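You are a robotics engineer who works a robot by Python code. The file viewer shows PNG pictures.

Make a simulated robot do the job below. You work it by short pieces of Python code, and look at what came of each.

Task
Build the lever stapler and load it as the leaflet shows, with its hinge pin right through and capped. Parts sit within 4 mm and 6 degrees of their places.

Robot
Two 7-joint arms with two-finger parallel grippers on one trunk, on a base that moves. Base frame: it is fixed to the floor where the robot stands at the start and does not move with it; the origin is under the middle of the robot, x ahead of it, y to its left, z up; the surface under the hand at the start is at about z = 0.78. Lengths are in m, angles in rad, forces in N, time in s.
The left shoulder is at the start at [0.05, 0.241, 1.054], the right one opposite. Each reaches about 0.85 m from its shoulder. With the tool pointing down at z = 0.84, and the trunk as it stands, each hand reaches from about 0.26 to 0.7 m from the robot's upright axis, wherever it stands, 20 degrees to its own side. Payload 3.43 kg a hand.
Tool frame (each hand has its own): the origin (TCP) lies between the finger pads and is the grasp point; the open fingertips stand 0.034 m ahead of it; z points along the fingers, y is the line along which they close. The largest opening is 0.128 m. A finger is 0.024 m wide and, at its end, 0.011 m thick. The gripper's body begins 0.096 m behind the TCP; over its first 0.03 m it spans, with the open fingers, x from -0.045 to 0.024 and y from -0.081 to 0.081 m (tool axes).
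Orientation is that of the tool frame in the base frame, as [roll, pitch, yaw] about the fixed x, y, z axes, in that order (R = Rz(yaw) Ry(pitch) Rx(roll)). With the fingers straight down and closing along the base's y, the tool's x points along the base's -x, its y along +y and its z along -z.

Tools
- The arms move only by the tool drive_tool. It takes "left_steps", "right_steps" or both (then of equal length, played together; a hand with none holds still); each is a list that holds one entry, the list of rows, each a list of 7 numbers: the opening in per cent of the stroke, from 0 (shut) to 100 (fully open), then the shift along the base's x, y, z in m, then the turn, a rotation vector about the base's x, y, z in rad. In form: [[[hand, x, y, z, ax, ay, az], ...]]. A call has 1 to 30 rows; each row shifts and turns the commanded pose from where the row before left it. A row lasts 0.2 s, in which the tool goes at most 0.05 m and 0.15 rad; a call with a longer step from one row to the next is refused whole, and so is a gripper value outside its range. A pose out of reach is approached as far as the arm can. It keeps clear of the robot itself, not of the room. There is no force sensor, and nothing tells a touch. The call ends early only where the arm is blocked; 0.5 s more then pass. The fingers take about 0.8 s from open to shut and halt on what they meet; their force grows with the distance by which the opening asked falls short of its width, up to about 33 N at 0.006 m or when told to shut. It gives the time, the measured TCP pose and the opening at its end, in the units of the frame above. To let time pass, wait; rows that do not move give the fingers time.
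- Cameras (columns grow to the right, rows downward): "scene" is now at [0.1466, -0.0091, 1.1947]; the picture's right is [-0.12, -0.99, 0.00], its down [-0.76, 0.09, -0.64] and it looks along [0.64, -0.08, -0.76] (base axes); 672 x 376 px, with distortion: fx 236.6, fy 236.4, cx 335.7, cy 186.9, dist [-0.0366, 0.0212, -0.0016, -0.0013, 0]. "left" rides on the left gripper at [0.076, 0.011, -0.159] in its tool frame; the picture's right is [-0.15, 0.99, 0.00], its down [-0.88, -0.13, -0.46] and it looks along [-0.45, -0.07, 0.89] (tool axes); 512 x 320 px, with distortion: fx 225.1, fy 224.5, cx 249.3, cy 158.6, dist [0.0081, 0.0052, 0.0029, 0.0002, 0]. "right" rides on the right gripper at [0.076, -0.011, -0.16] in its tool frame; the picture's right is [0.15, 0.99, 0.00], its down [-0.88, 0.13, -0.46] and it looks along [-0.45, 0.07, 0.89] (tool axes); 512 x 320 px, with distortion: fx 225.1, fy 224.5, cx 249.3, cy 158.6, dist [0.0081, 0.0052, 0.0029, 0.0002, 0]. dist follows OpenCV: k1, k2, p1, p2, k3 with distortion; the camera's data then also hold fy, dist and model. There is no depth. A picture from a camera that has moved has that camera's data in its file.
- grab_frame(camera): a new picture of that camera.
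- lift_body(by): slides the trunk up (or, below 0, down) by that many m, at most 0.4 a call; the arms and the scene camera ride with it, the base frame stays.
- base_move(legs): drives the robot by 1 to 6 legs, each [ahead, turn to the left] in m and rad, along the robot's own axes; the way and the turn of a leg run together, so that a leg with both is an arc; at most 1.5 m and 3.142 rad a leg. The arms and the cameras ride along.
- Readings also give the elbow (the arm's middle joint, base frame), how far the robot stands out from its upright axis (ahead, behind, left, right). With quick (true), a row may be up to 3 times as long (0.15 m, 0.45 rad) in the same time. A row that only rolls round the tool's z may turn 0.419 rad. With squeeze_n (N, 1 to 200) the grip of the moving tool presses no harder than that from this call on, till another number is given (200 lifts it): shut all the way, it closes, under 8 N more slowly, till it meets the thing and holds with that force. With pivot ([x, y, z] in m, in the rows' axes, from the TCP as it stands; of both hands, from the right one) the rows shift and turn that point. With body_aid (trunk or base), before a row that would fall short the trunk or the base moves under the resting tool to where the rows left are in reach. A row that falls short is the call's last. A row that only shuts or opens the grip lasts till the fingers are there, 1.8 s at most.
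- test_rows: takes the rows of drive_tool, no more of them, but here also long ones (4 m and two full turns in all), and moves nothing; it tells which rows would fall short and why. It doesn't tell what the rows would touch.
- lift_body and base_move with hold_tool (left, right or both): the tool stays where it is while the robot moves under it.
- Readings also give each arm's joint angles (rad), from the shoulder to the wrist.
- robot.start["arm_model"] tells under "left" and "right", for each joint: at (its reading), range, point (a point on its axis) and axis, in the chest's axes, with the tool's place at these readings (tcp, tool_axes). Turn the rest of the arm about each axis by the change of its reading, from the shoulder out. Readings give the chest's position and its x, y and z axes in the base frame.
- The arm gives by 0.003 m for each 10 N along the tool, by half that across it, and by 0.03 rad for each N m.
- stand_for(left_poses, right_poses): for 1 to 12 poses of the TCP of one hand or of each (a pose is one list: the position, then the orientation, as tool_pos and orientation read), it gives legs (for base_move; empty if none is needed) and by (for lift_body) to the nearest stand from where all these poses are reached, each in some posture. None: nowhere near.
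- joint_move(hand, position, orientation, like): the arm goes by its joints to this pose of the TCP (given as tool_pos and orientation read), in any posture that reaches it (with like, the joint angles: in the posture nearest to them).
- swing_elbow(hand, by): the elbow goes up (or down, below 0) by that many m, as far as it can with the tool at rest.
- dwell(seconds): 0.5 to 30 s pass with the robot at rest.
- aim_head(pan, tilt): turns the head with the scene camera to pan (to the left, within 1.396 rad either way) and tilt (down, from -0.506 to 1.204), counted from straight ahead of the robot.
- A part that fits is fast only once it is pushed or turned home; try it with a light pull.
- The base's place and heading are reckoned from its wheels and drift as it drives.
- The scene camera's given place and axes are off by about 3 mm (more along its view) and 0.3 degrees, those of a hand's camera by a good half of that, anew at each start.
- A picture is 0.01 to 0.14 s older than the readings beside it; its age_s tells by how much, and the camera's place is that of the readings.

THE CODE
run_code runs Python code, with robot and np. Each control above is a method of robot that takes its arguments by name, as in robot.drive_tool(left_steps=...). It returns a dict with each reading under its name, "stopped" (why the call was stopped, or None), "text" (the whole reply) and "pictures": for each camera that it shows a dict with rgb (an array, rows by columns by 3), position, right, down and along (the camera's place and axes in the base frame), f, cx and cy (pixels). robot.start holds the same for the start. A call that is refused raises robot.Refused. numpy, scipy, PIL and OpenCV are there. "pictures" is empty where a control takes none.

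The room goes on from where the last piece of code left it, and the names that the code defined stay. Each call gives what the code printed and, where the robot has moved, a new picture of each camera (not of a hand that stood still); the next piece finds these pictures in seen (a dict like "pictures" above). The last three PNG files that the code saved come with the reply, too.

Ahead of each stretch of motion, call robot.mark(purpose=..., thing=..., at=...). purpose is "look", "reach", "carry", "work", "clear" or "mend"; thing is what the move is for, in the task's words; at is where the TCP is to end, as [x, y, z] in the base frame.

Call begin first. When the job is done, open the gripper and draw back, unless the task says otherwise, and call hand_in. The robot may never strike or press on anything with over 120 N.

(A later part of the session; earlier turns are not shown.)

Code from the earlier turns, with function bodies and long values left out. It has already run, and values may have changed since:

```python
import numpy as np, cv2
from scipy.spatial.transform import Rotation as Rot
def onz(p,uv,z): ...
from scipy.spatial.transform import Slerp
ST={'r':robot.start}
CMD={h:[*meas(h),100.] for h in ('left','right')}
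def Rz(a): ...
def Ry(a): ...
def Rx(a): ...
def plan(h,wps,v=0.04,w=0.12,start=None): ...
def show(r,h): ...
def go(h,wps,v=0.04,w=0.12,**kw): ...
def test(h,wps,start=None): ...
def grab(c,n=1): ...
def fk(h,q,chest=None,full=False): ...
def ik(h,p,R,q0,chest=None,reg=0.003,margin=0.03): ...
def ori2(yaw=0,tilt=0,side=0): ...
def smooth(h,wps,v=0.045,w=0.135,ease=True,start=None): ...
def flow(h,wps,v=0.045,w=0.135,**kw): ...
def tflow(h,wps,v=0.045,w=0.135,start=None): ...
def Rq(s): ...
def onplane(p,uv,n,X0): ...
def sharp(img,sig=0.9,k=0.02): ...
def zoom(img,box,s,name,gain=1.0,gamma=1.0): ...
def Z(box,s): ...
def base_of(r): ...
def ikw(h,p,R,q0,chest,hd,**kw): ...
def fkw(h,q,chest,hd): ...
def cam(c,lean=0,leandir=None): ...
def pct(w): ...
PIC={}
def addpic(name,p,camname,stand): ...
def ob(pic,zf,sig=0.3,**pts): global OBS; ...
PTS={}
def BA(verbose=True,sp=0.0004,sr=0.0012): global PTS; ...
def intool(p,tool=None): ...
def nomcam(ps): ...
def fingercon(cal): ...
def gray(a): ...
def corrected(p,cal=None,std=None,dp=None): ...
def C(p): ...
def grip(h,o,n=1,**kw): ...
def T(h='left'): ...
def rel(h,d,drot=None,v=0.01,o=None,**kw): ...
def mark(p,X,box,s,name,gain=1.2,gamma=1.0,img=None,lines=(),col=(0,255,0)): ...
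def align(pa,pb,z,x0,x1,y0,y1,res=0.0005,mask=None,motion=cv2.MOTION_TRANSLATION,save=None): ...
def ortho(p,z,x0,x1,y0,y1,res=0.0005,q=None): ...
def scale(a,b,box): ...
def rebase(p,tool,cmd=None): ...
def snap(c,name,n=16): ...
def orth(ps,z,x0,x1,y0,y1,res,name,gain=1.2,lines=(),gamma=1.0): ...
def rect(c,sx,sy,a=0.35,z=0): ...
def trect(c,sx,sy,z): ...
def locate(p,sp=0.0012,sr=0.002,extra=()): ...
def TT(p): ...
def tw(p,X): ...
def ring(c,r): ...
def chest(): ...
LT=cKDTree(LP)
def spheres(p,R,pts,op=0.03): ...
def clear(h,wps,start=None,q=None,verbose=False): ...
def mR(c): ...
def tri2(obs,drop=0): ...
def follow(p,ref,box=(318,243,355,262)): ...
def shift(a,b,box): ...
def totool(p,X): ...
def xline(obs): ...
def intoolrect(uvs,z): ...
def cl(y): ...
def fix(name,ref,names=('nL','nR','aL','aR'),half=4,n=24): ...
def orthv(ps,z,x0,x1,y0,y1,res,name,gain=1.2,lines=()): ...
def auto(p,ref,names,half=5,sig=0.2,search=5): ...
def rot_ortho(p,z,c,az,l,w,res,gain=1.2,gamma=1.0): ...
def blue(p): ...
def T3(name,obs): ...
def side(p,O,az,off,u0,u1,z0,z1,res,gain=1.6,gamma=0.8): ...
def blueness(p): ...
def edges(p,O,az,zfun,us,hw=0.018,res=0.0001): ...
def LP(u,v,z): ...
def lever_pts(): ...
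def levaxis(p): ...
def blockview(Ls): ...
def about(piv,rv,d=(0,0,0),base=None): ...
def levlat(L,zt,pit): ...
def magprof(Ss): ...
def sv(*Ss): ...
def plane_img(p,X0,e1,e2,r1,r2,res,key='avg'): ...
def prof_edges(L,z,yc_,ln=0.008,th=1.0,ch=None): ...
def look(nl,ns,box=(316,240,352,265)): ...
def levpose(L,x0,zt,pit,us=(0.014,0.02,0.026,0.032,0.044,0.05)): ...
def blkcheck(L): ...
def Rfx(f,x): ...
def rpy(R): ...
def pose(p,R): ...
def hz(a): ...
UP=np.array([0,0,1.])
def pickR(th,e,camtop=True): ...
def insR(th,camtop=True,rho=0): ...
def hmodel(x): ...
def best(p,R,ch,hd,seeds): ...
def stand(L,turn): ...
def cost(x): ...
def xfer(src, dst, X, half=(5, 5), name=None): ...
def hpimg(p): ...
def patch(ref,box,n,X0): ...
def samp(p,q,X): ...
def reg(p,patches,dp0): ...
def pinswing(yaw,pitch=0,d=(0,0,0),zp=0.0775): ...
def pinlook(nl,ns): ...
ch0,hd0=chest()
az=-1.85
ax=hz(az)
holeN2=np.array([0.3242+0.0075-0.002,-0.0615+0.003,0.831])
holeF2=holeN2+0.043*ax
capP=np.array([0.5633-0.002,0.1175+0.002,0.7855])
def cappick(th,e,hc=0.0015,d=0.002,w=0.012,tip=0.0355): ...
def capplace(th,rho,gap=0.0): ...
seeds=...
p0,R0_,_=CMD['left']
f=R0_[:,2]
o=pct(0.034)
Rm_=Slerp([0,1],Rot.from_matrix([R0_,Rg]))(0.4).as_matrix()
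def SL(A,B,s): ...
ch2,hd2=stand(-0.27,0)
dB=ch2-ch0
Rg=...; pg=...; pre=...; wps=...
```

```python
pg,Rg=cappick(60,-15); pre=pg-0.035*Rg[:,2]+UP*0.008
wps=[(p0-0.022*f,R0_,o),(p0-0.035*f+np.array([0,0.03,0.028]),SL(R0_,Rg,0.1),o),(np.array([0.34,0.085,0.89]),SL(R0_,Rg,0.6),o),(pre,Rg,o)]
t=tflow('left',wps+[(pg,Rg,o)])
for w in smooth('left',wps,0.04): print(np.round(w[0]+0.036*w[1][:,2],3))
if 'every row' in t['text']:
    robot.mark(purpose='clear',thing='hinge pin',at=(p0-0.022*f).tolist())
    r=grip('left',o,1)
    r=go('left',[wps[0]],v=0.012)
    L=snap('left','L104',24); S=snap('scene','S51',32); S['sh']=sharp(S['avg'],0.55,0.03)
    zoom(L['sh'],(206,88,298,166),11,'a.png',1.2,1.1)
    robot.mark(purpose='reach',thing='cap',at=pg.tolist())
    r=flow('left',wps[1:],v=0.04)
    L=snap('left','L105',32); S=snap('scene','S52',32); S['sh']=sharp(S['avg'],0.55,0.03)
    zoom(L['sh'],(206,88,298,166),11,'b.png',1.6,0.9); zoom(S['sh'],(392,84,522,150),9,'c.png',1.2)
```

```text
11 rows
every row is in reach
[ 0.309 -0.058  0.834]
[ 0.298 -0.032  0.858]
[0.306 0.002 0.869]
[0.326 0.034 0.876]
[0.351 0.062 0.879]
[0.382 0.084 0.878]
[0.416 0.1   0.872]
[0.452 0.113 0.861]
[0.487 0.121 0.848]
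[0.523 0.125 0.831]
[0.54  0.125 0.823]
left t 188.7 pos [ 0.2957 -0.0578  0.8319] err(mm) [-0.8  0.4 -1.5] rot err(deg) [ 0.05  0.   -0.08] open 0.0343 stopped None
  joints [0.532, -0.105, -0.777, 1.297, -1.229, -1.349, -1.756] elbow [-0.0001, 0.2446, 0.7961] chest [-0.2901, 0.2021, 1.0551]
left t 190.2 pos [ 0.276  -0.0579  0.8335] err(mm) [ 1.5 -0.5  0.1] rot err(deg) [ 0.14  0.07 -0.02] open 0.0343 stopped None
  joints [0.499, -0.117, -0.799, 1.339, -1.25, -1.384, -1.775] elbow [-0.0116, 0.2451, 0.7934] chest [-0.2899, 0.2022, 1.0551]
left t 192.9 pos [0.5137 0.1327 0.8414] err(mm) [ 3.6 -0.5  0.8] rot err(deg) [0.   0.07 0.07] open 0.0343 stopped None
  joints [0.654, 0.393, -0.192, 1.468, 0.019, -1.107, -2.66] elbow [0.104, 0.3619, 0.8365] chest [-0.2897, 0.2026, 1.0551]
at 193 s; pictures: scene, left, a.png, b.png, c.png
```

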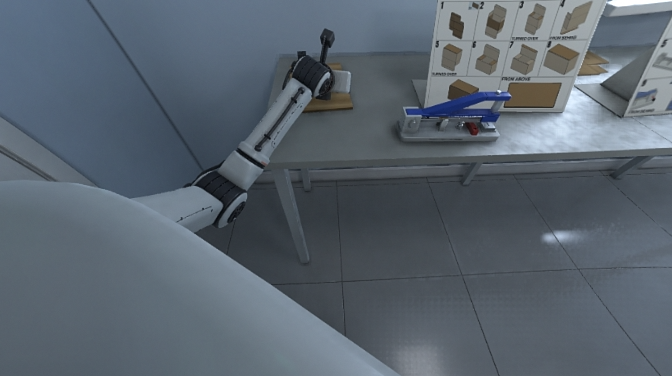

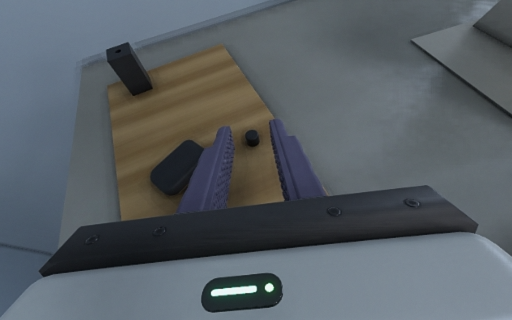

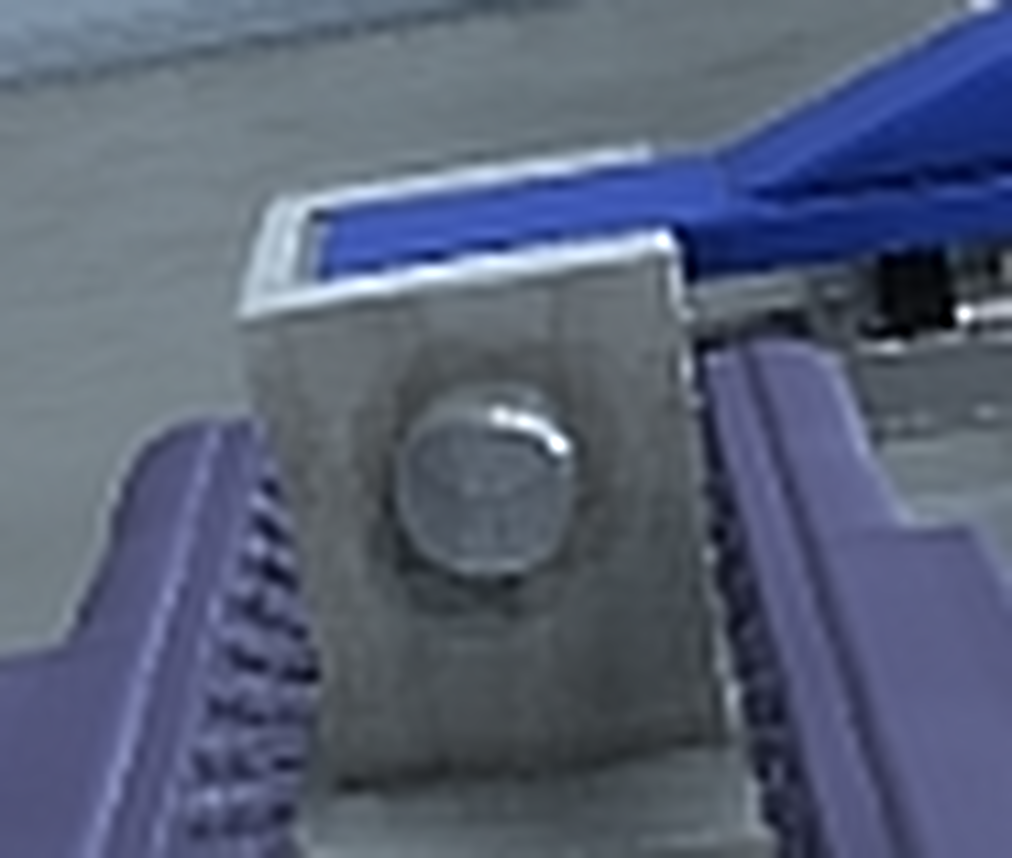

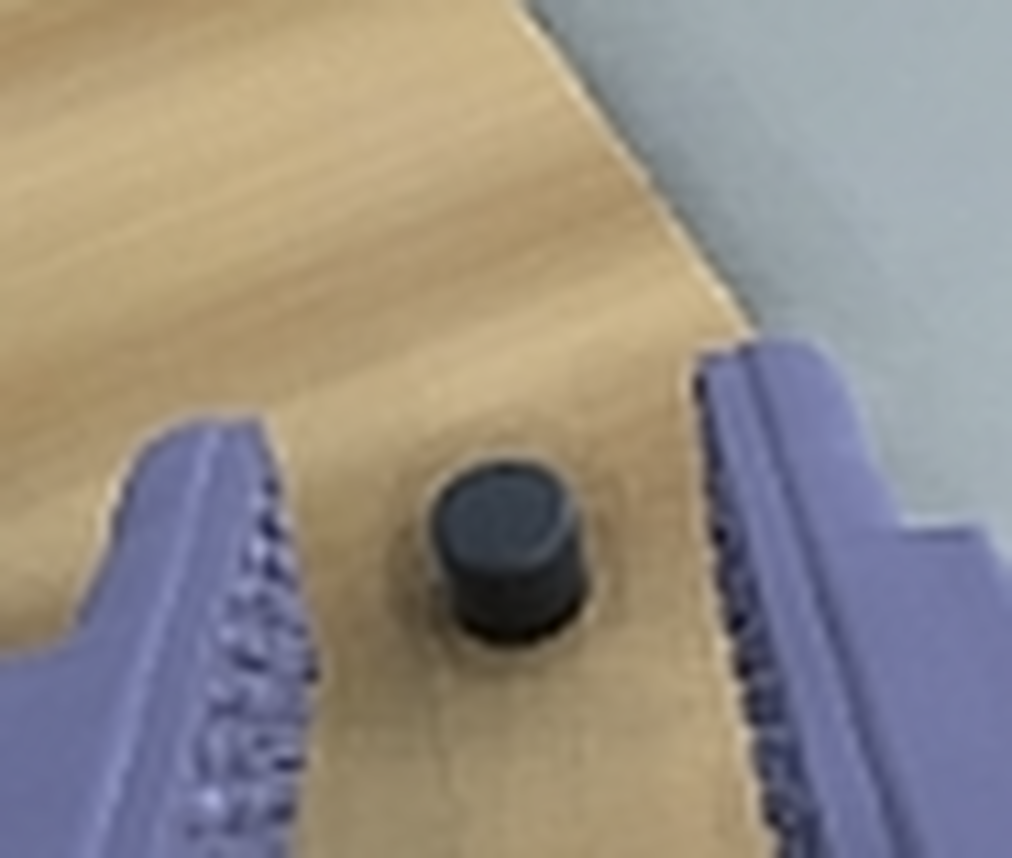

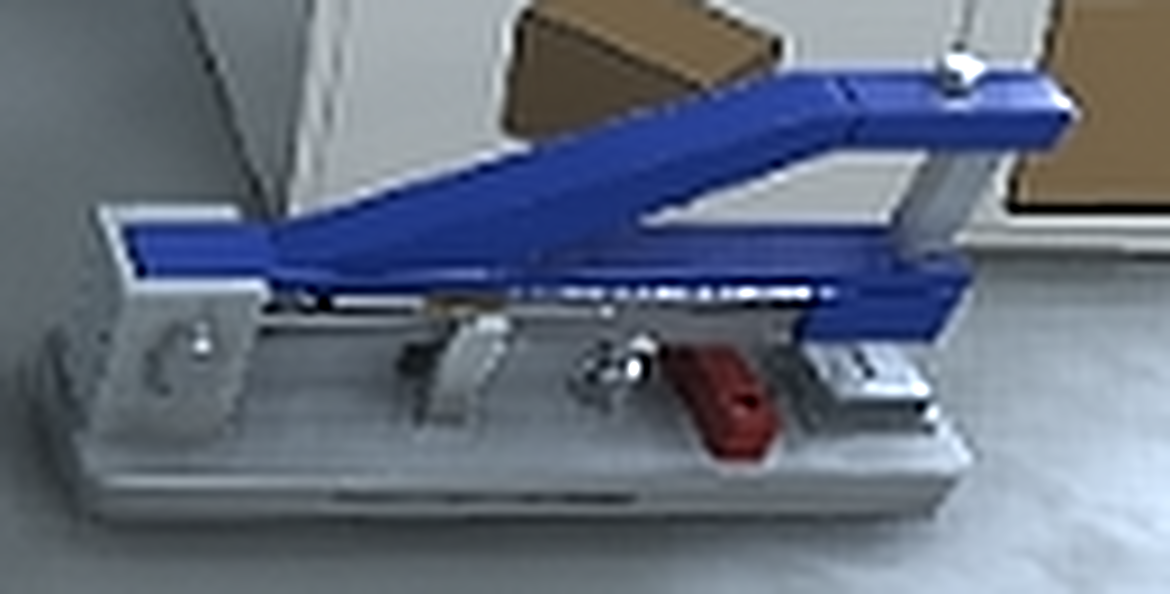

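```python
L=PIC['L105']
pts=[PTS[k] for k in ['bc1','bc2','hA','hB','hC','hD','hAb','cap','fpc','lfc']]
def circ(c,r,axis,n=32):
    a=np.array(axis,float); u=np.cross(a,[0.3,0.2,0.9]); u/=np.linalg.norm(u); v=np.cross(a,u); t=np.linspace(0,2*np.pi,n+1); return np.array(c)+r*(np.outer(np.cos(t),u)+np.outer(np.sin(t),v))
mark(L,pts,(95,35,245,105),9,'a.png',1.8,0.9)
mark(L,pts,(400,20,470,70),12,'c.png',1.6,0.9)
print(L['tool'],L['reading'][0],L['t2'],CMD['left'][0])
zf=Z((206,88),11)
ct=onz(C(L),zf(501,520),0.7975); print(ct,[np.round(np.linalg.norm(onz(C(L),zf(*uv),0.7975)-ct),4) for uv in [(430,527),(573,513),(503,460),(500,582)]])
mark(L,[],(238,122,266,152),30,'b.png',2.2,0.8,lines=[circ(ct,0.0074,UP),circ(ct-UP*0.012,0.0074,UP)])
```

```text
(array([0.5137, 0.1327, 0.8414]), array([[ 0.4838, -0.2578,  0.8364],
       [-0.1309, -0.9662, -0.2221],
       [ 0.8654, -0.002 , -0.5012]])) [0.5137 0.1327 0.8414] [0.5136 0.1321 0.8422] [0.5101 0.1332 0.8406]
[0.5632 0.1209 0.7975] [np.float64(0.007), np.float64(0.0071), np.float64(0.0076), np.float64(0.0076)]
at 193 s; pictures: a.png, c.png, b.png
```

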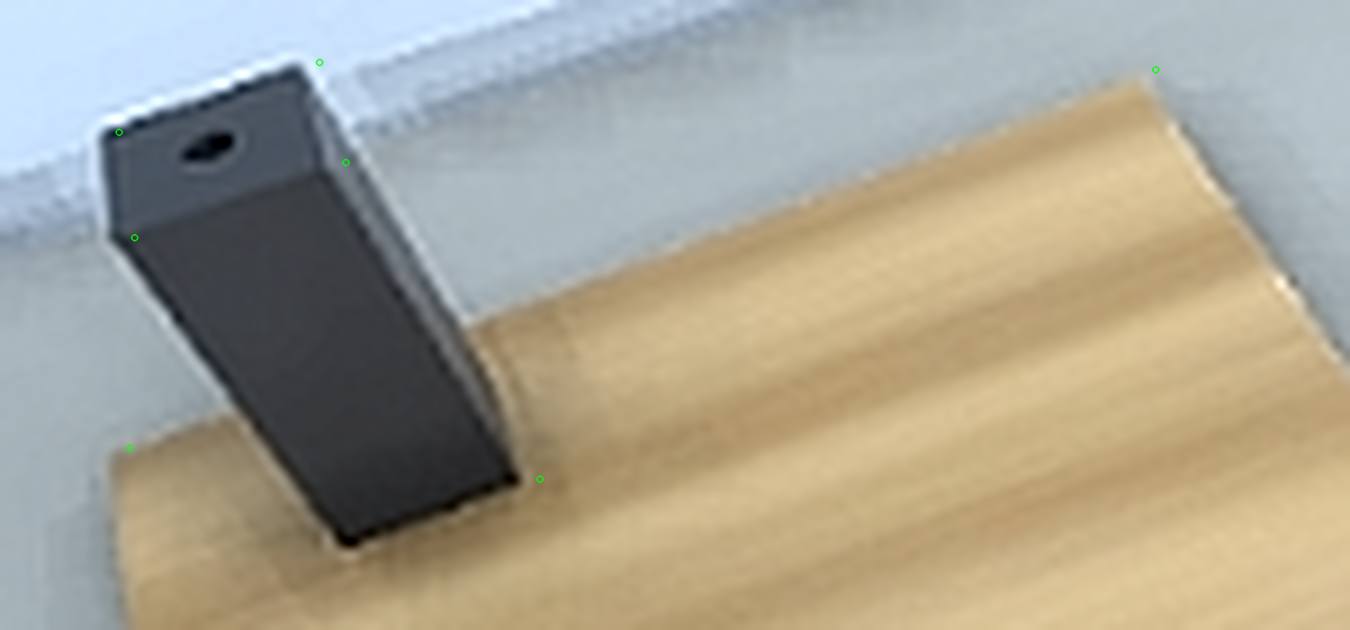

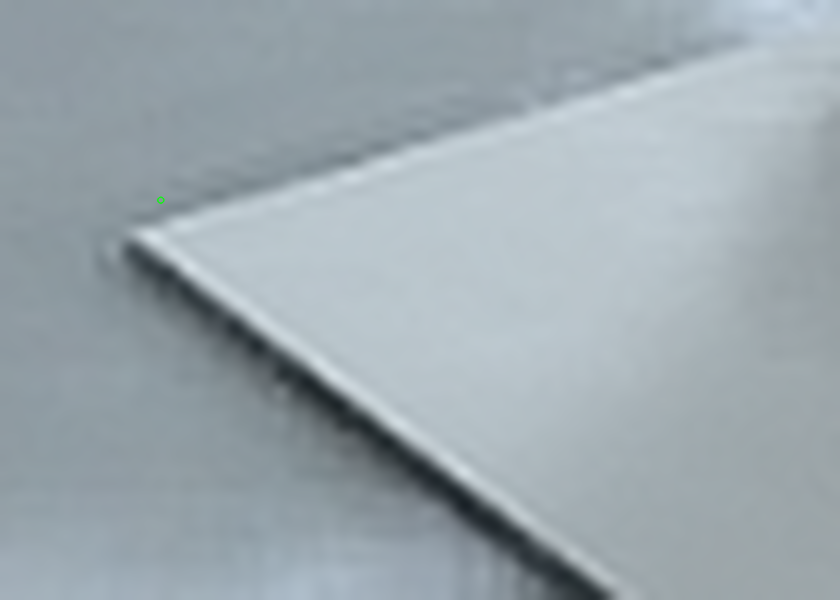

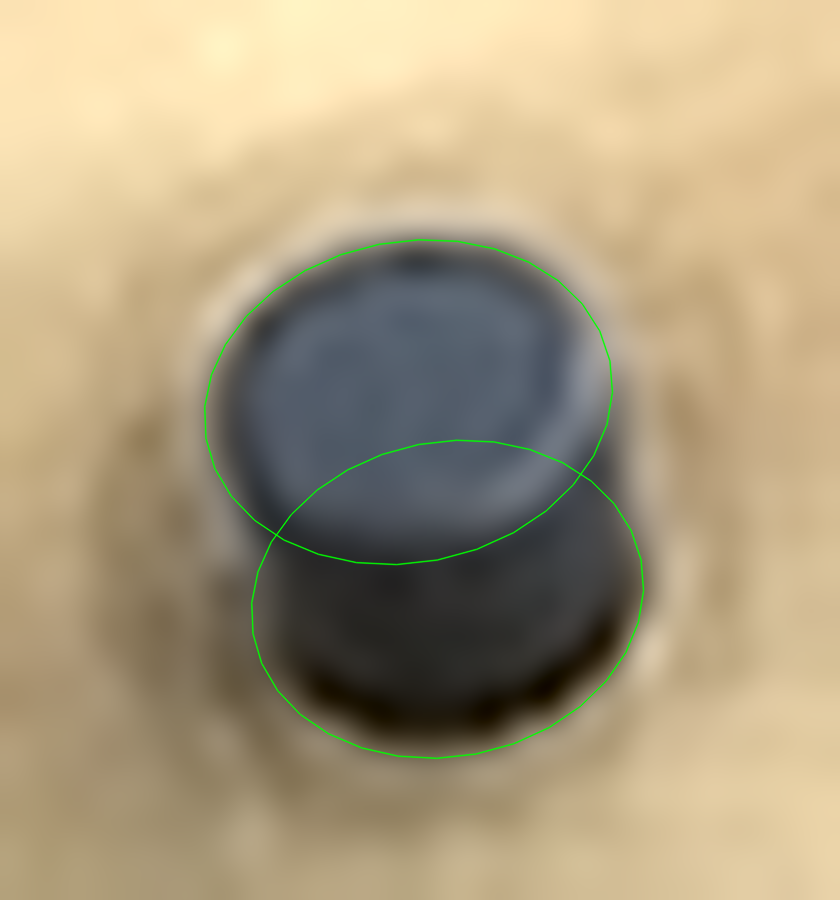

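```python
za=Z((95,35),9)
ob('L105',za,sig=0.35,hA=(323,170),hB=(303,62),hC=(102,131),hD=(110,238),hAb=(520,484),bc1=(1143,75),bc2=(108,455))
ob('L105',Z((238,122),30),sig=0.3,cap=(412,400))
ob('L105',Z((400,20),12),sig=1.0,fpc=(125,236))
locate(L,sp=0.004,sr=0.006)
ct=onz(C(L),Z((238,122),30)(412,400),0.7975); print(ct,totool(L,ct),totool(L,ct-UP*0.012))
print('rot err',np.degrees(Rot.from_matrix(TT(L)[1]@Rg.T).as_rotvec()))
print('wanted',Rg.T@(capP-pg))
# fingertip outline in tool frame
Tq=T('left')
for uv,y in [((262,420),-0.01715),((697,357),0.01715),((318,672),-0.01715),((722,655),0.01715)]:
    print(uv,onplane(Tq,zf(*uv),[0,1,0],[0,y,0]))
mark(L,[],(206,108,298,176),12,'a.png',2.2,0.8,lines=[tw(L,[[0.012,s*0.01715,0.0],[0.012,s*0.01715,0.0355],[-0.012,s*0.01715,0.0355],[-0.012,s*0.01715,0.0]]) for s in (-1,1)])
```

```text
L105 dp [ 0.28 -3.02  0.02] [-0.37 -0.05  0.1 ] res [[0.25, -0.46], [-0.31, 0.37], [-0.42, 0.31], [0.24, 0.19], [0.04, -0.07], [-0.19, 0.29], [0.2, -0.6], [0.06, 0.0], [0.69, -0.7]]
  true TCP [0.514  0.1297 0.8414] cmd [0.5101 0.1332 0.8406] t2 [0.5136 0.1321 0.8422]
[0.5636 0.1175 0.7975] [[-0.0126 -0.0011  0.0662]] [[-0.023  -0.0012  0.0722]]
rot err [-0.2353 -0.003   0.166 ]
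wanted [-0.0143  0.      0.0345]
(262, 420) [ 0.0136 -0.0171  0.0279]
(697, 357) [0.0192 0.0171 0.0112]
(318, 672) [-0.0106 -0.0171  0.0315]
(722, 655) [-0.0124  0.0171  0.0279]
at 193 s; pictures: a.png
```

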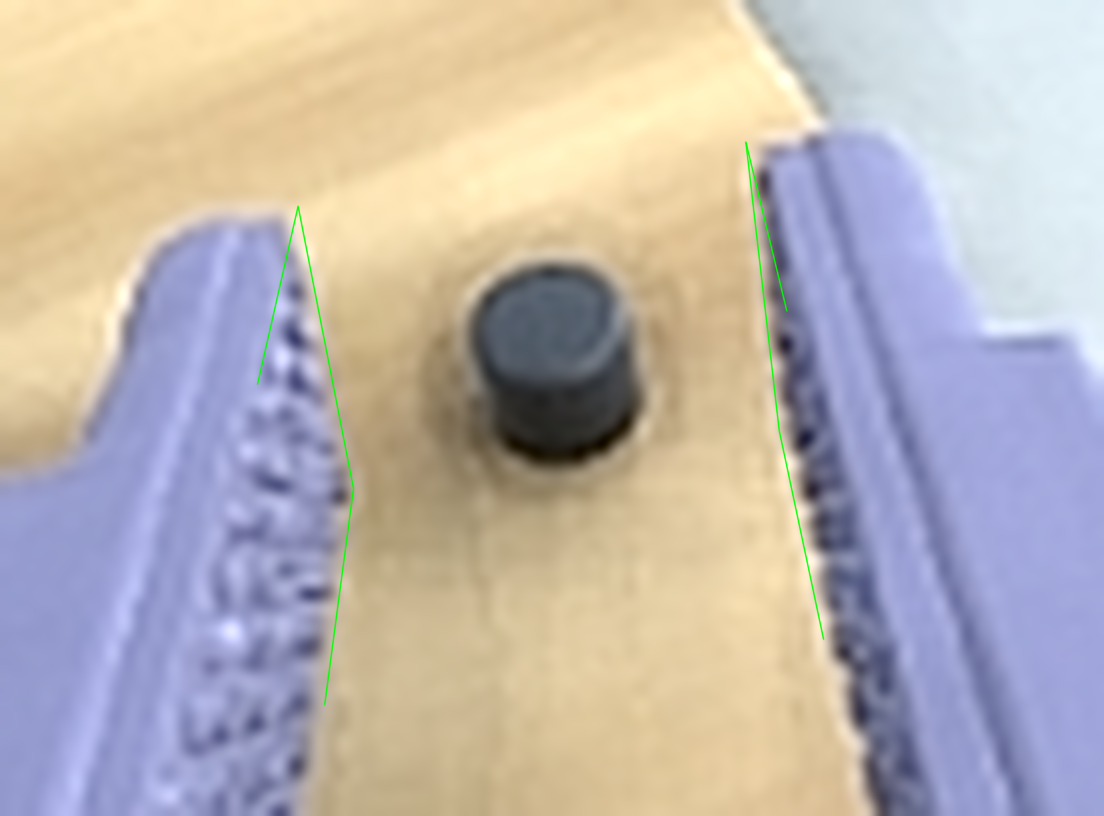

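```python
Rt=TT(L)[1]
pw,Rw=cappick(60,-15,hc=0.0022,d=0.0035,w=0.0115,tip=0.035); want=Rw.T@(capP-pw); print(want)
d=Rt@(np.array([-0.023,-0.0012,0.0722])-want); print(d)
r=flow('left',[(CMD['left'][0]+d,Rg,None)],v=0.014)
L=snap('left','L106',32)
zoom(L['sh'],(216,112,288,176),14,'a.png',2.2,0.8); zoom(L['sh'],(85,25,245,105),8,'b.png',1.8,0.9)
```

```text
[-0.0152 -0.      0.0331]
[ 0.0293 -0.0066 -0.0263]
left t 194.1 pos [0.5407 0.1252 0.8153] err(mm) [ 1.4 -1.4  1. ] rot err(deg) [-0.04 -0.1  -0.04] open 0.0343 stopped None
  joints [0.698, 0.365, -0.199, 1.279, 0.0, -0.962, -2.669] elbow [0.1126, 0.3538, 0.8467] chest [-0.2909, 0.2022, 1.0548]
at 194 s; pictures: scene, left, a.png, b.png
```

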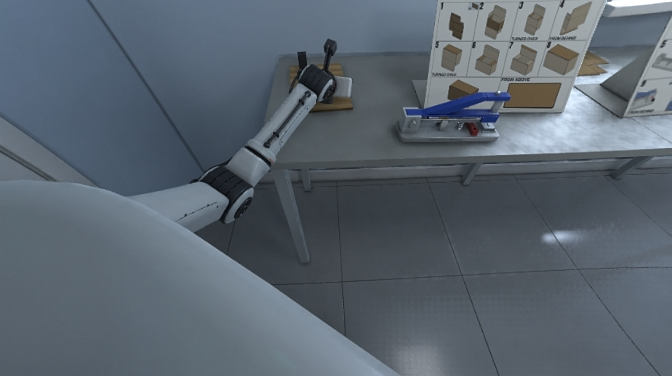

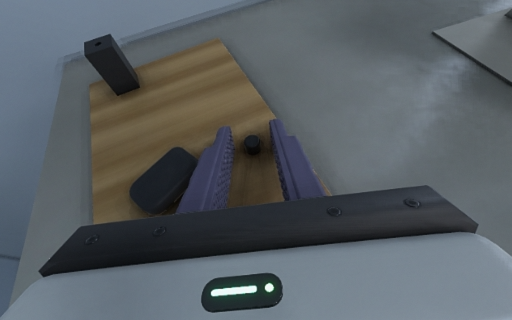

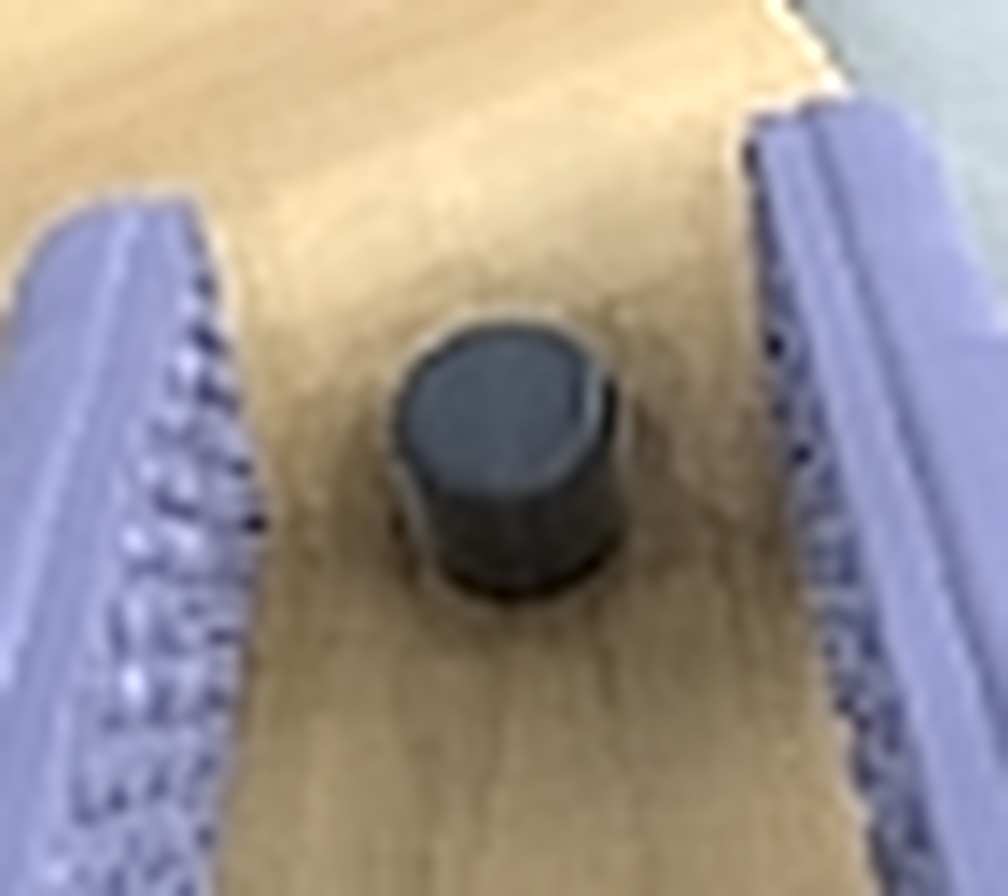

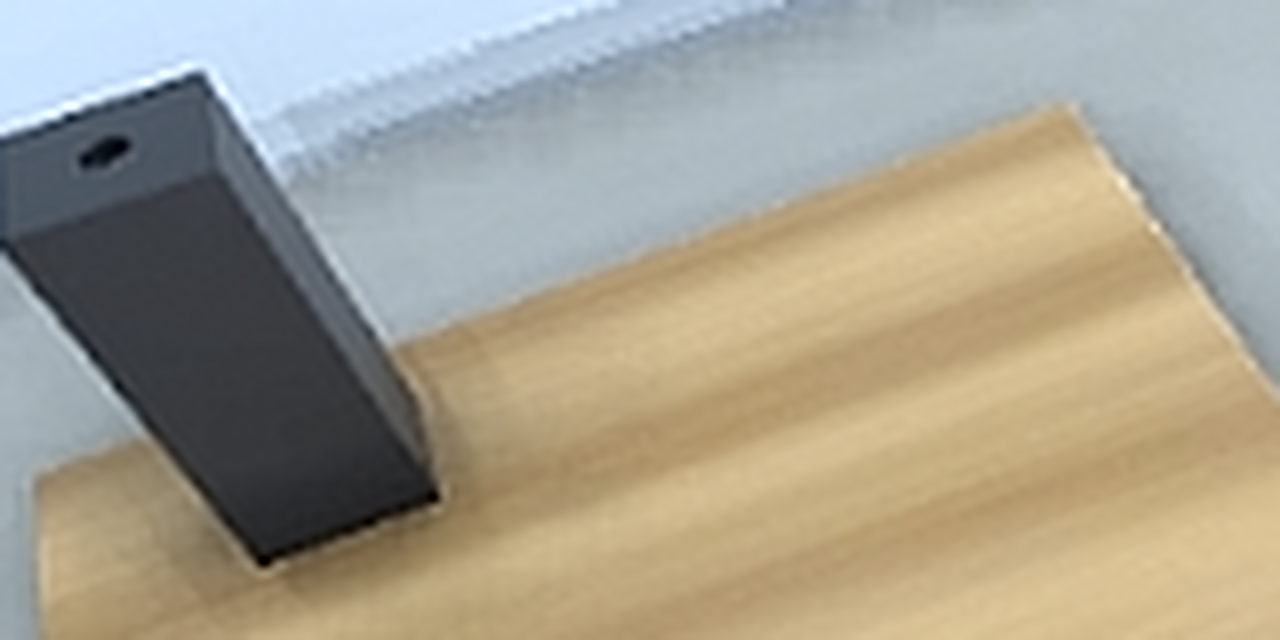

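```python
L=PIC['L106']; zb=Z((85,25),8); za=Z((216,112),14)
ob('L106',zb,sig=0.35,hA=(217,170),hB=(202,68),hD=(8,245),hAb=(443,498),bc1=(1070,100),bc2=(33,480))
ob('L106',za,sig=0.3,cap=(504,413))
locate(L,sp=0.004,sr=0.006)
ct=onz(C(L),za(504,413),0.7975); capT=totool(L,ct)[0]; capO=totool(L,ct-UP*0.012)[0]; print(ct,capT,capO,want)
print('corner',tw(L,[-0.0115,0,0.035]),'ahead of cap axis',(tw(L,[-0.0115,0,0.035])[0]-ct)@hz(-15))
mark(L,[],(236,128,270,162),28,'a.png',2.6,0.8,lines=[circ(ct,0.0074,UP),circ(ct-UP*0.012,0.0074,UP)])
```

```text
L106 dp [ 1.85 -2.35 -0.11] [-0.15 -0.19  0.06] res [[0.42, 0.18], [0.26, 0.68], [-1.22, 0.22], [-0.17, 0.31], [-0.18, -0.01], [0.63, -1.32], [0.23, -0.17]]
  true TCP [0.542  0.1236 0.8143] cmd [0.5393 0.1266 0.8143] t2 [0.5413 0.1253 0.8158]
[0.5634 0.1177 0.7975] [-0.0036  0.0001  0.0276] [-0.0141  0.0001  0.0336] [-0.0152 -0.      0.0331]
corner [[0.5659 0.1172 0.787 ]] ahead of cap axis 0.0025083566752893533
at 194 s; pictures: a.png
```

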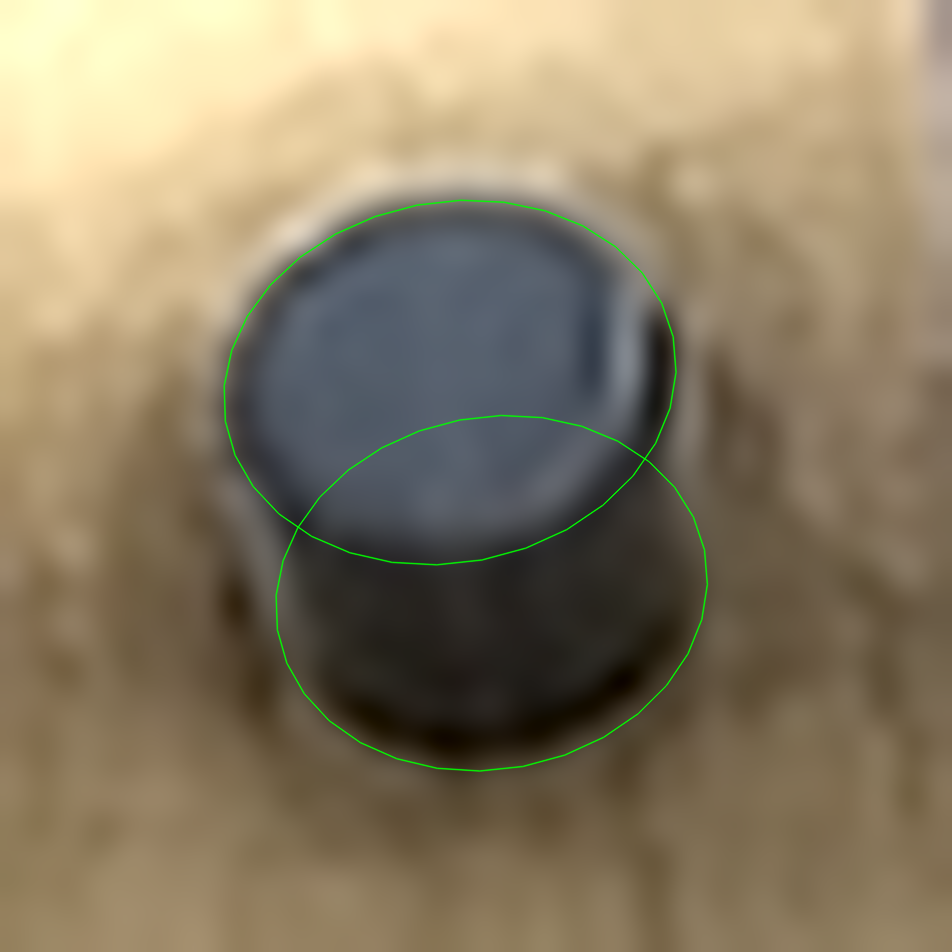

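```python
r=grip('left',0,1,squeeze_n=20)
L7_=snap('left','L107',32); L7_['dp']=PIC['L106']['dp'].copy()
capA=(capO-capT)/np.linalg.norm(capO-capT)
def capdraw(p,box=(236,128,270,162),s=28,name='a.png',extra=(),gain=2.6):
    R=TT(p)[1]; mark(p,[],box,s,name,gain,0.8,lines=[circ(tw(p,capT)[0],0.0074,R@capA),circ(tw(p,capO)[0],0.0074,R@capA)]+list(extra))
capdraw(L7_)
```

```text
left t 195.2 pos [0.5405 0.1257 0.8153] err(mm) [ 1.2 -0.9  1. ] rot err(deg) [ 0.05 -0.3   0.04] open 0.0139 stopped None
  joints [0.696, 0.367, -0.201, 1.281, -0.003, -0.958, -2.667] elbow [0.1111, 0.3518, 0.8422] chest [-0.291, 0.2023, 1.0547]
at 195 s; pictures: scene, left, a.png
```

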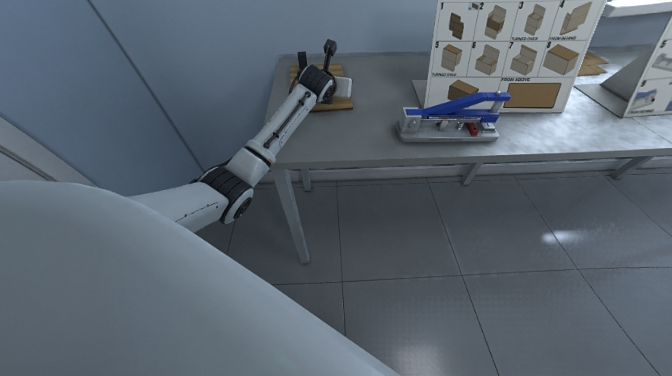

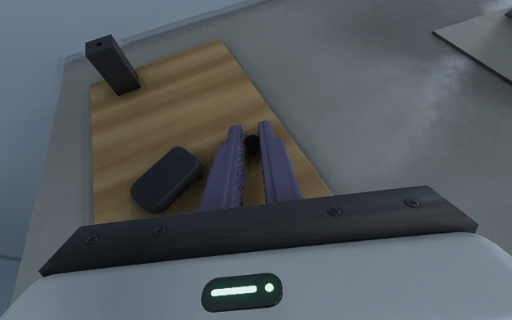

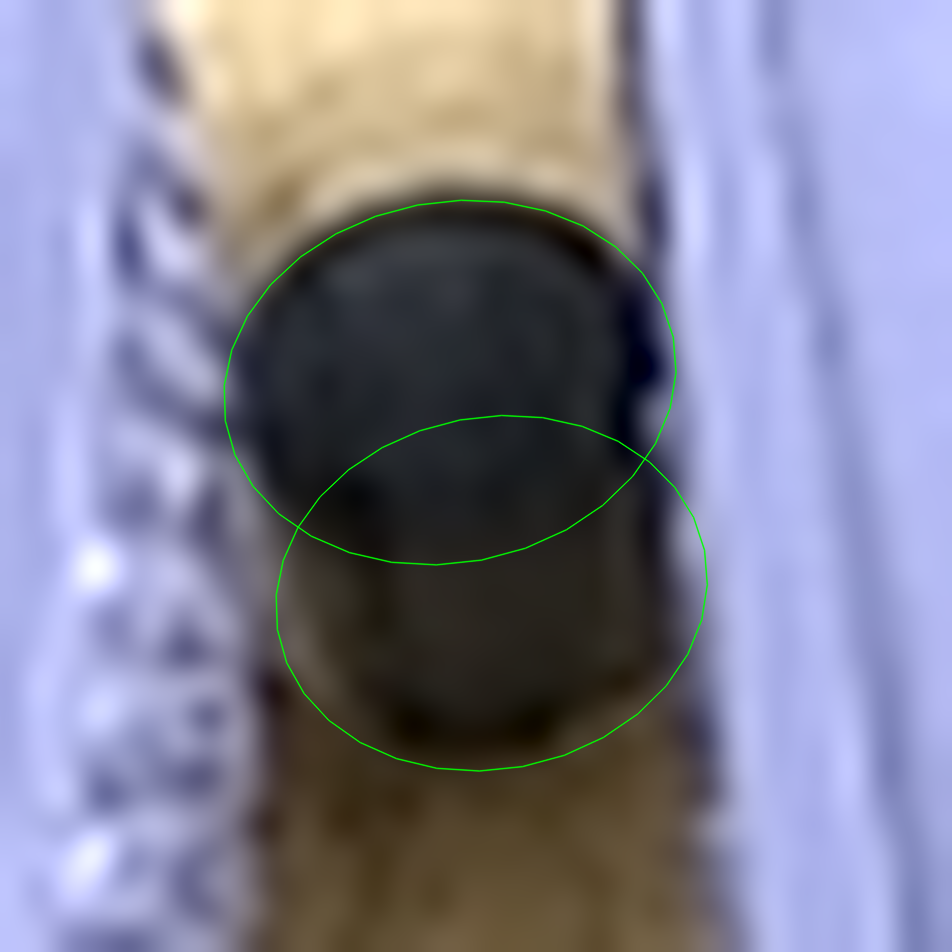

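```python
ch0,hd0=chest()
def capR(rho,az_=az):
    # tool orientation with the cap's axis along -ax
    R=pickR(60,0); a=R@capA; Rfix=Rot.align_vectors([[0,0,-1]],[a])[0].as_matrix(); return Rz(az_)@Rx(-rho)@Ry(90)@Rfix@R
def capPose(hF,rho,gap,az_=az):
    R=capR(rho,az_); return hF+hz(az_)*gap-R@capO,R
sF=[np.array([1.5,1.0,-1.6,1.3,1.6,-1.6,-1.5]),np.array([1.25,0.64,-0.82,1.35,1.8,-1.9,-1.86]),np.array([1.5,0.6,-1.6,1.3,1.6,-1.6,0.0])]
for L_ in (0.25,0.30,0.35):
  for tn in (-10,0):
    ch,hd=stand(-L_,tn)
    P=[capPose(holeF2,0,0.02),capPose(holeF2,20,0.02),(np.array([0.352,-0.059,0.858]),cam(88)),(np.array([0.558,0.201,0.823]),cam(120)),(np.array([0.348,-0.25,0.95]),cam(88))]
    res=[best(p,R,ch,hd,sF) for p,R in P]
    print(L_,tn,np.round(ch[:2],2),[round(float(x[0]),2) for x in res],np.round(res[1][1],2),np.round(res[4][1],2))
ch2,hd2=stand(-0.30,0); dB=ch2-ch0
ph,Rh=capPose(holeF2,20,0.035); ph=ph+np.array([0,0.02,0.05])-dB
pc=CMD['left'][0]
w2=[(pc+np.array([-0.004,0,0.03]),Rg,None),(np.array([0.39,0.15,0.91]),SL(Rg,Rh,0.45),None),(ph,Rh,None)]
t=tflow('left',w2); q2=clear('left',w2,verbose=True)
for rho in (0,20):
    p_,R_=capPose(holeF2,rho,0.03); m,q=best(p_,R_,ch2,hd2,sF); pts=fkw('left',q,ch2,hd2)[2]
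    print(rho,min((LT.query(c)[0]-rr,n) for c,rr,n in spheres(p_,R_,pts,0.015)),pts[3],pts[5])
```

```text
0.25 -10 [-0.1   0.05] [0.27, 0.43, 0.45, 0.68, 0.37] [ 1.33  1.13 -1.27  1.53  2.08 -1.58 -2.09] [ 1.94  0.34 -1.73  1.28  1.91 -1.64  0.09]
0.25 0 [-0.08  0.06] [0.25, 0.42, 0.51, 0.42, 0.33] [ 1.41  0.79 -1.35  1.36  2.05 -1.59 -2.09] [ 1.88 -0.02 -1.66  0.93  1.88 -1.68 -0.06]
0.3 -10 [-0.06  0.01] [0.31, 0.48, 0.26, 0.67, 0.4] [ 1.22  1.27 -1.18  1.76  2.09 -1.53 -2.02] [ 1.98  0.42 -1.73  1.52  1.94 -1.6   0.25]
0.3 0 [-0.04  0.03] [0.32, 0.47, 0.44, 0.4, 0.39] [ 1.37  0.93 -1.32  1.62  2.06 -1.53 -1.99] [ 1.93  0.08 -1.68  1.23  1.94 -1.62  0.13]
0.35 -10 [-0.02 -0.02] [0.34, 0.53, 0.08, 0.56, 0.43] [ 1.03  1.41 -1.01  1.96  2.1  -1.48 -1.98] [ 2.02  0.47 -1.71  1.73  1.97 -1.58  0.39]
0.35 0 [-0.    0.01] [0.38, 0.53, 0.26, 0.6, 0.43] [ 1.32  1.05 -1.28  1.84  2.05 -1.48 -1.9 ] [ 1.98  0.15 -1.67  1.47  1.97 -1.58  0.29]
14 rows
every row is in reach
0 [0.5365 0.1266 0.8395] [ 0.72  0.38 -0.19  1.34  0.02 -1.04 -2.69] 0.0 0.213 body
1 [0.5238 0.1282 0.8622] [ 0.78  0.39 -0.17  1.37  0.12 -1.22 -2.74] 0.0 0.224 body
2 [0.5019 0.1328 0.8795] [ 0.84  0.39 -0.15  1.41  0.2  -1.42 -2.76] 0.0 0.241 finger
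3 [0.4735 0.1389 0.8933] [ 0.88  0.39 -0.12  1.46  0.27 -1.62 -2.76] 0.0 0.246 finger
4 [0.4418 0.1449 0.9032] [ 0.91  0.39 -0.09  1.5   0.34 -1.8  -2.74] 0.0 0.255 finger
5 [0.4102 0.149  0.9088] [ 0.94  0.37 -0.06  1.53  0.39 -1.96 -2.71] 0.0 0.266 finger
6 [0.3814 0.15   0.91  ] [ 0.99  0.54 -0.25  1.53  0.72 -1.99 -2.49] 0.0 0.276 finger
7 [0.3532 0.1496 0.9099] [ 1.04  0.64 -0.39  1.53  0.98 -1.99 -2.33] 0.0 0.287 finger
8 [0.3245 0.1488 0.9097] [ 1.09  0.7  -0.49  1.52  1.19 -1.99 -2.22] 0.0 0.299 finger
9 [0.2952 0.1472 0.9091] [ 1.11  0.74 -0.56  1.52  1.37 -1.99 -2.13] 0.0 0.313 finger
10 [0.2653 0.1447 0.9079] [ 1.12  0.76 -0.6   1.53  1.52 -1.99 -2.04] 0.0 0.329 finger
11 [0.2349 0.1412 0.9061] [ 1.1   0.77 -0.62  1.54  1.65 -1.99 -1.96] 0.0 0.33 cam
12 [0.2038 0.1365 0.9035] [ 1.06  0.76 -0.61  1.57  1.75 -1.99 -1.88] 0.0 0.328 cam
13 [0.1881 0.1336 0.9018] [ 1.03  0.75 -0.6   1.58  1.8  -1.98 -1.84] 0.0 0.326 cam
leaflet clearance (0.21289871018521841, 'body', 0) lowest (np.float64(0.7945632179407341), 'forearm', 0) q end [ 1.03  0.75 -0.6   1.58  1.8  -1.98 -1.84] elbow [0.1726 0.4253 0.948 ]
0 (0.02581929911698934, 'wrist') [0.4443 0.2166 1.0661] [ 0.5482 -0.0654  1.0583]
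20 (0.056450566627086966, 'body') [0.4319 0.2873 1.0202] [0.5507 0.0123 1.0445]
at 195 s; pictures: scene
```

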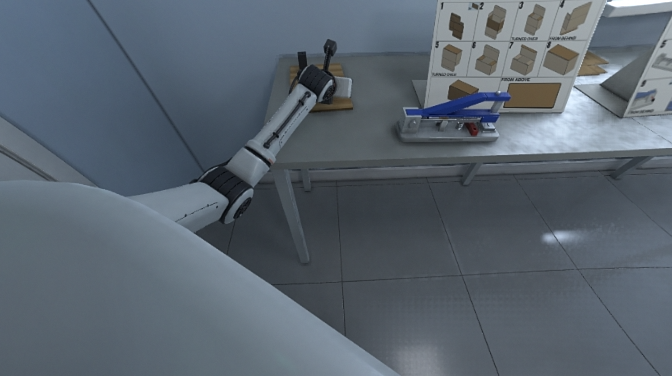

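```python
robot.mark(purpose='carry',thing='cap',at=capPose(holeF2,20,0.0)[0].tolist())
r=flow('left',w2,v=0.045)
L=snap('left','L108',16); capdraw(L,name='a.png',gain=1.8)
print(r['text'])
```

```text
left t 198.4 pos [0.1885 0.1361 0.9035] err(mm) [0.4 2.5 1.7] rot err(deg) [ 0.1  -0.27 -0.08] open 0.0138 stopped None
  joints [1.126, 0.826, -0.766, 1.574, 1.888, -1.887, -1.878] elbow [0.1779, 0.4406, 0.9735] chest [-0.2907, 0.2023, 1.0545]
t: 198.4
left_tool_pos: [0.1885, 0.1361, 0.9035]
left_orientation: [2.748, 0.48, -0.224]
left_opening: 0.0138
left_joint angles: [1.126, 0.826, -0.766, 1.574, 1.888, -1.887, -1.878]
left_elbow: [0.1779, 0.4406, 0.9735]
right_tool_pos: [-0.2657, -0.2994, 0.9493]
right_orientation: [3.141, -0.178, -0.326]
right_opening: 0.128
right_joint angles: [0.508, 2.267, -0.401, 2.25, -0.977, 1.185, 0.035]
right_elbow: [-0.5834, -0.1817, 1.2299]
left joints allow a turn about the tool's z of: [1.047, -5.061]
trunk travel left (down, up): [-0.227, 0.174]
robot x, y, heading: [-0.2883, 0.1999, -0.594]
stands out: [0.574, 0.28, 0.533, 0.555]
chest position: [-0.2907, 0.2023, 1.0545]
chest axes: [[0.8303, -0.5574, 0.0001], [0.5574, 0.8303, 0.0], [0.0, 0.0001, 1.0]]
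head pan, tilt: [0.548, 0.901]
at 198 s; pictures: scene, left, a.png
```

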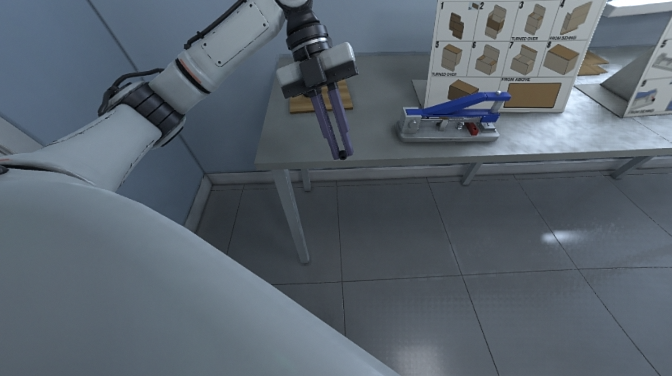

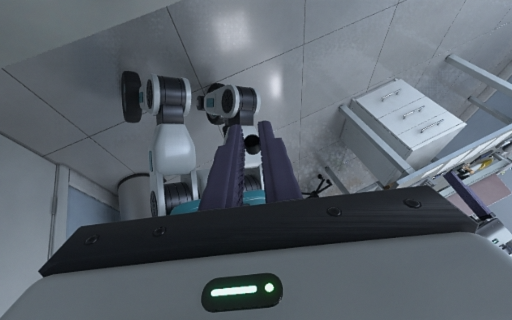

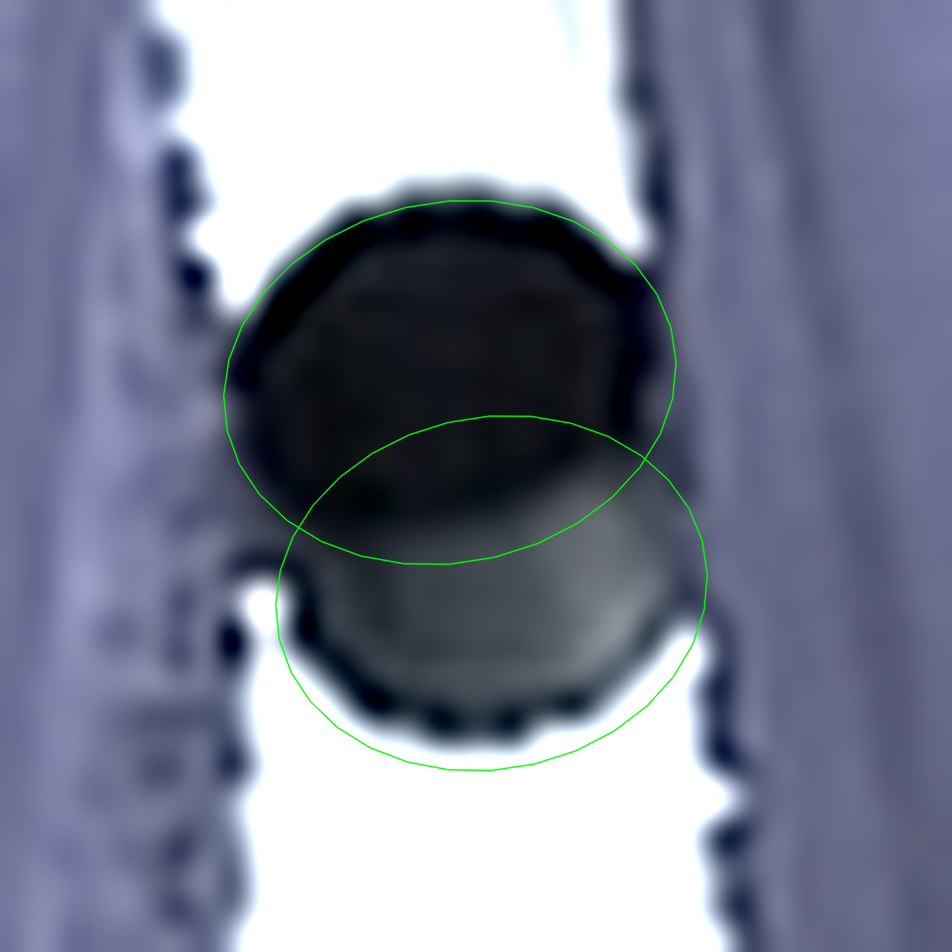

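```python
S=snap('scene','S53',48); S['sh']=sharp(S['avg'],0.55,0.03); L=PIC['L108']; R=TT(L)[1]
zoom(S['sh'],(325,135,361,167),26,'a.png',2.5,0.7)
chA,hdA=chest(); tA=CMD['left'][0].copy()
r=robot.base_move(legs=[[0.30,0.0]]); ST['r']=r; print(r['text'])
chB,hdB=chest()
```

```text
t: 200.7
left_tool_pos: [0.4413, -0.0335, 0.9039]
left_orientation: [2.744, 0.484, -0.224]
left_opening: 0.0138
left_joint angles: [1.124, 0.824, -0.764, 1.569, 1.89, -1.887, -1.88]
left_elbow: [0.4265, 0.2732, 0.9753]
right_tool_pos: [-0.0128, -0.4661, 0.9495]
right_orientation: [3.141, -0.176, -0.324]
right_opening: 0.128
right_joint angles: [0.508, 2.265, -0.401, 2.25, -0.977, 1.185, 0.035]
right_elbow: [-0.3338, -0.3536, 1.2325]
trunk travel left (down, up): [-0.227, 0.174]
robot x, y, heading: [-0.0402, 0.0325, -0.594]
stands out: [0.575, 0.28, 0.533, 0.555]
chest position: [-0.0391, 0.0348, 1.056]
chest axes: [[0.8318, -0.5551, -0.0002], [0.5551, 0.8318, 0.0], [0.0001, -0.0001, 1.0]]
head pan, tilt: [0.548, 0.901]
at 201 s; pictures: scene, right, left, a.png
```

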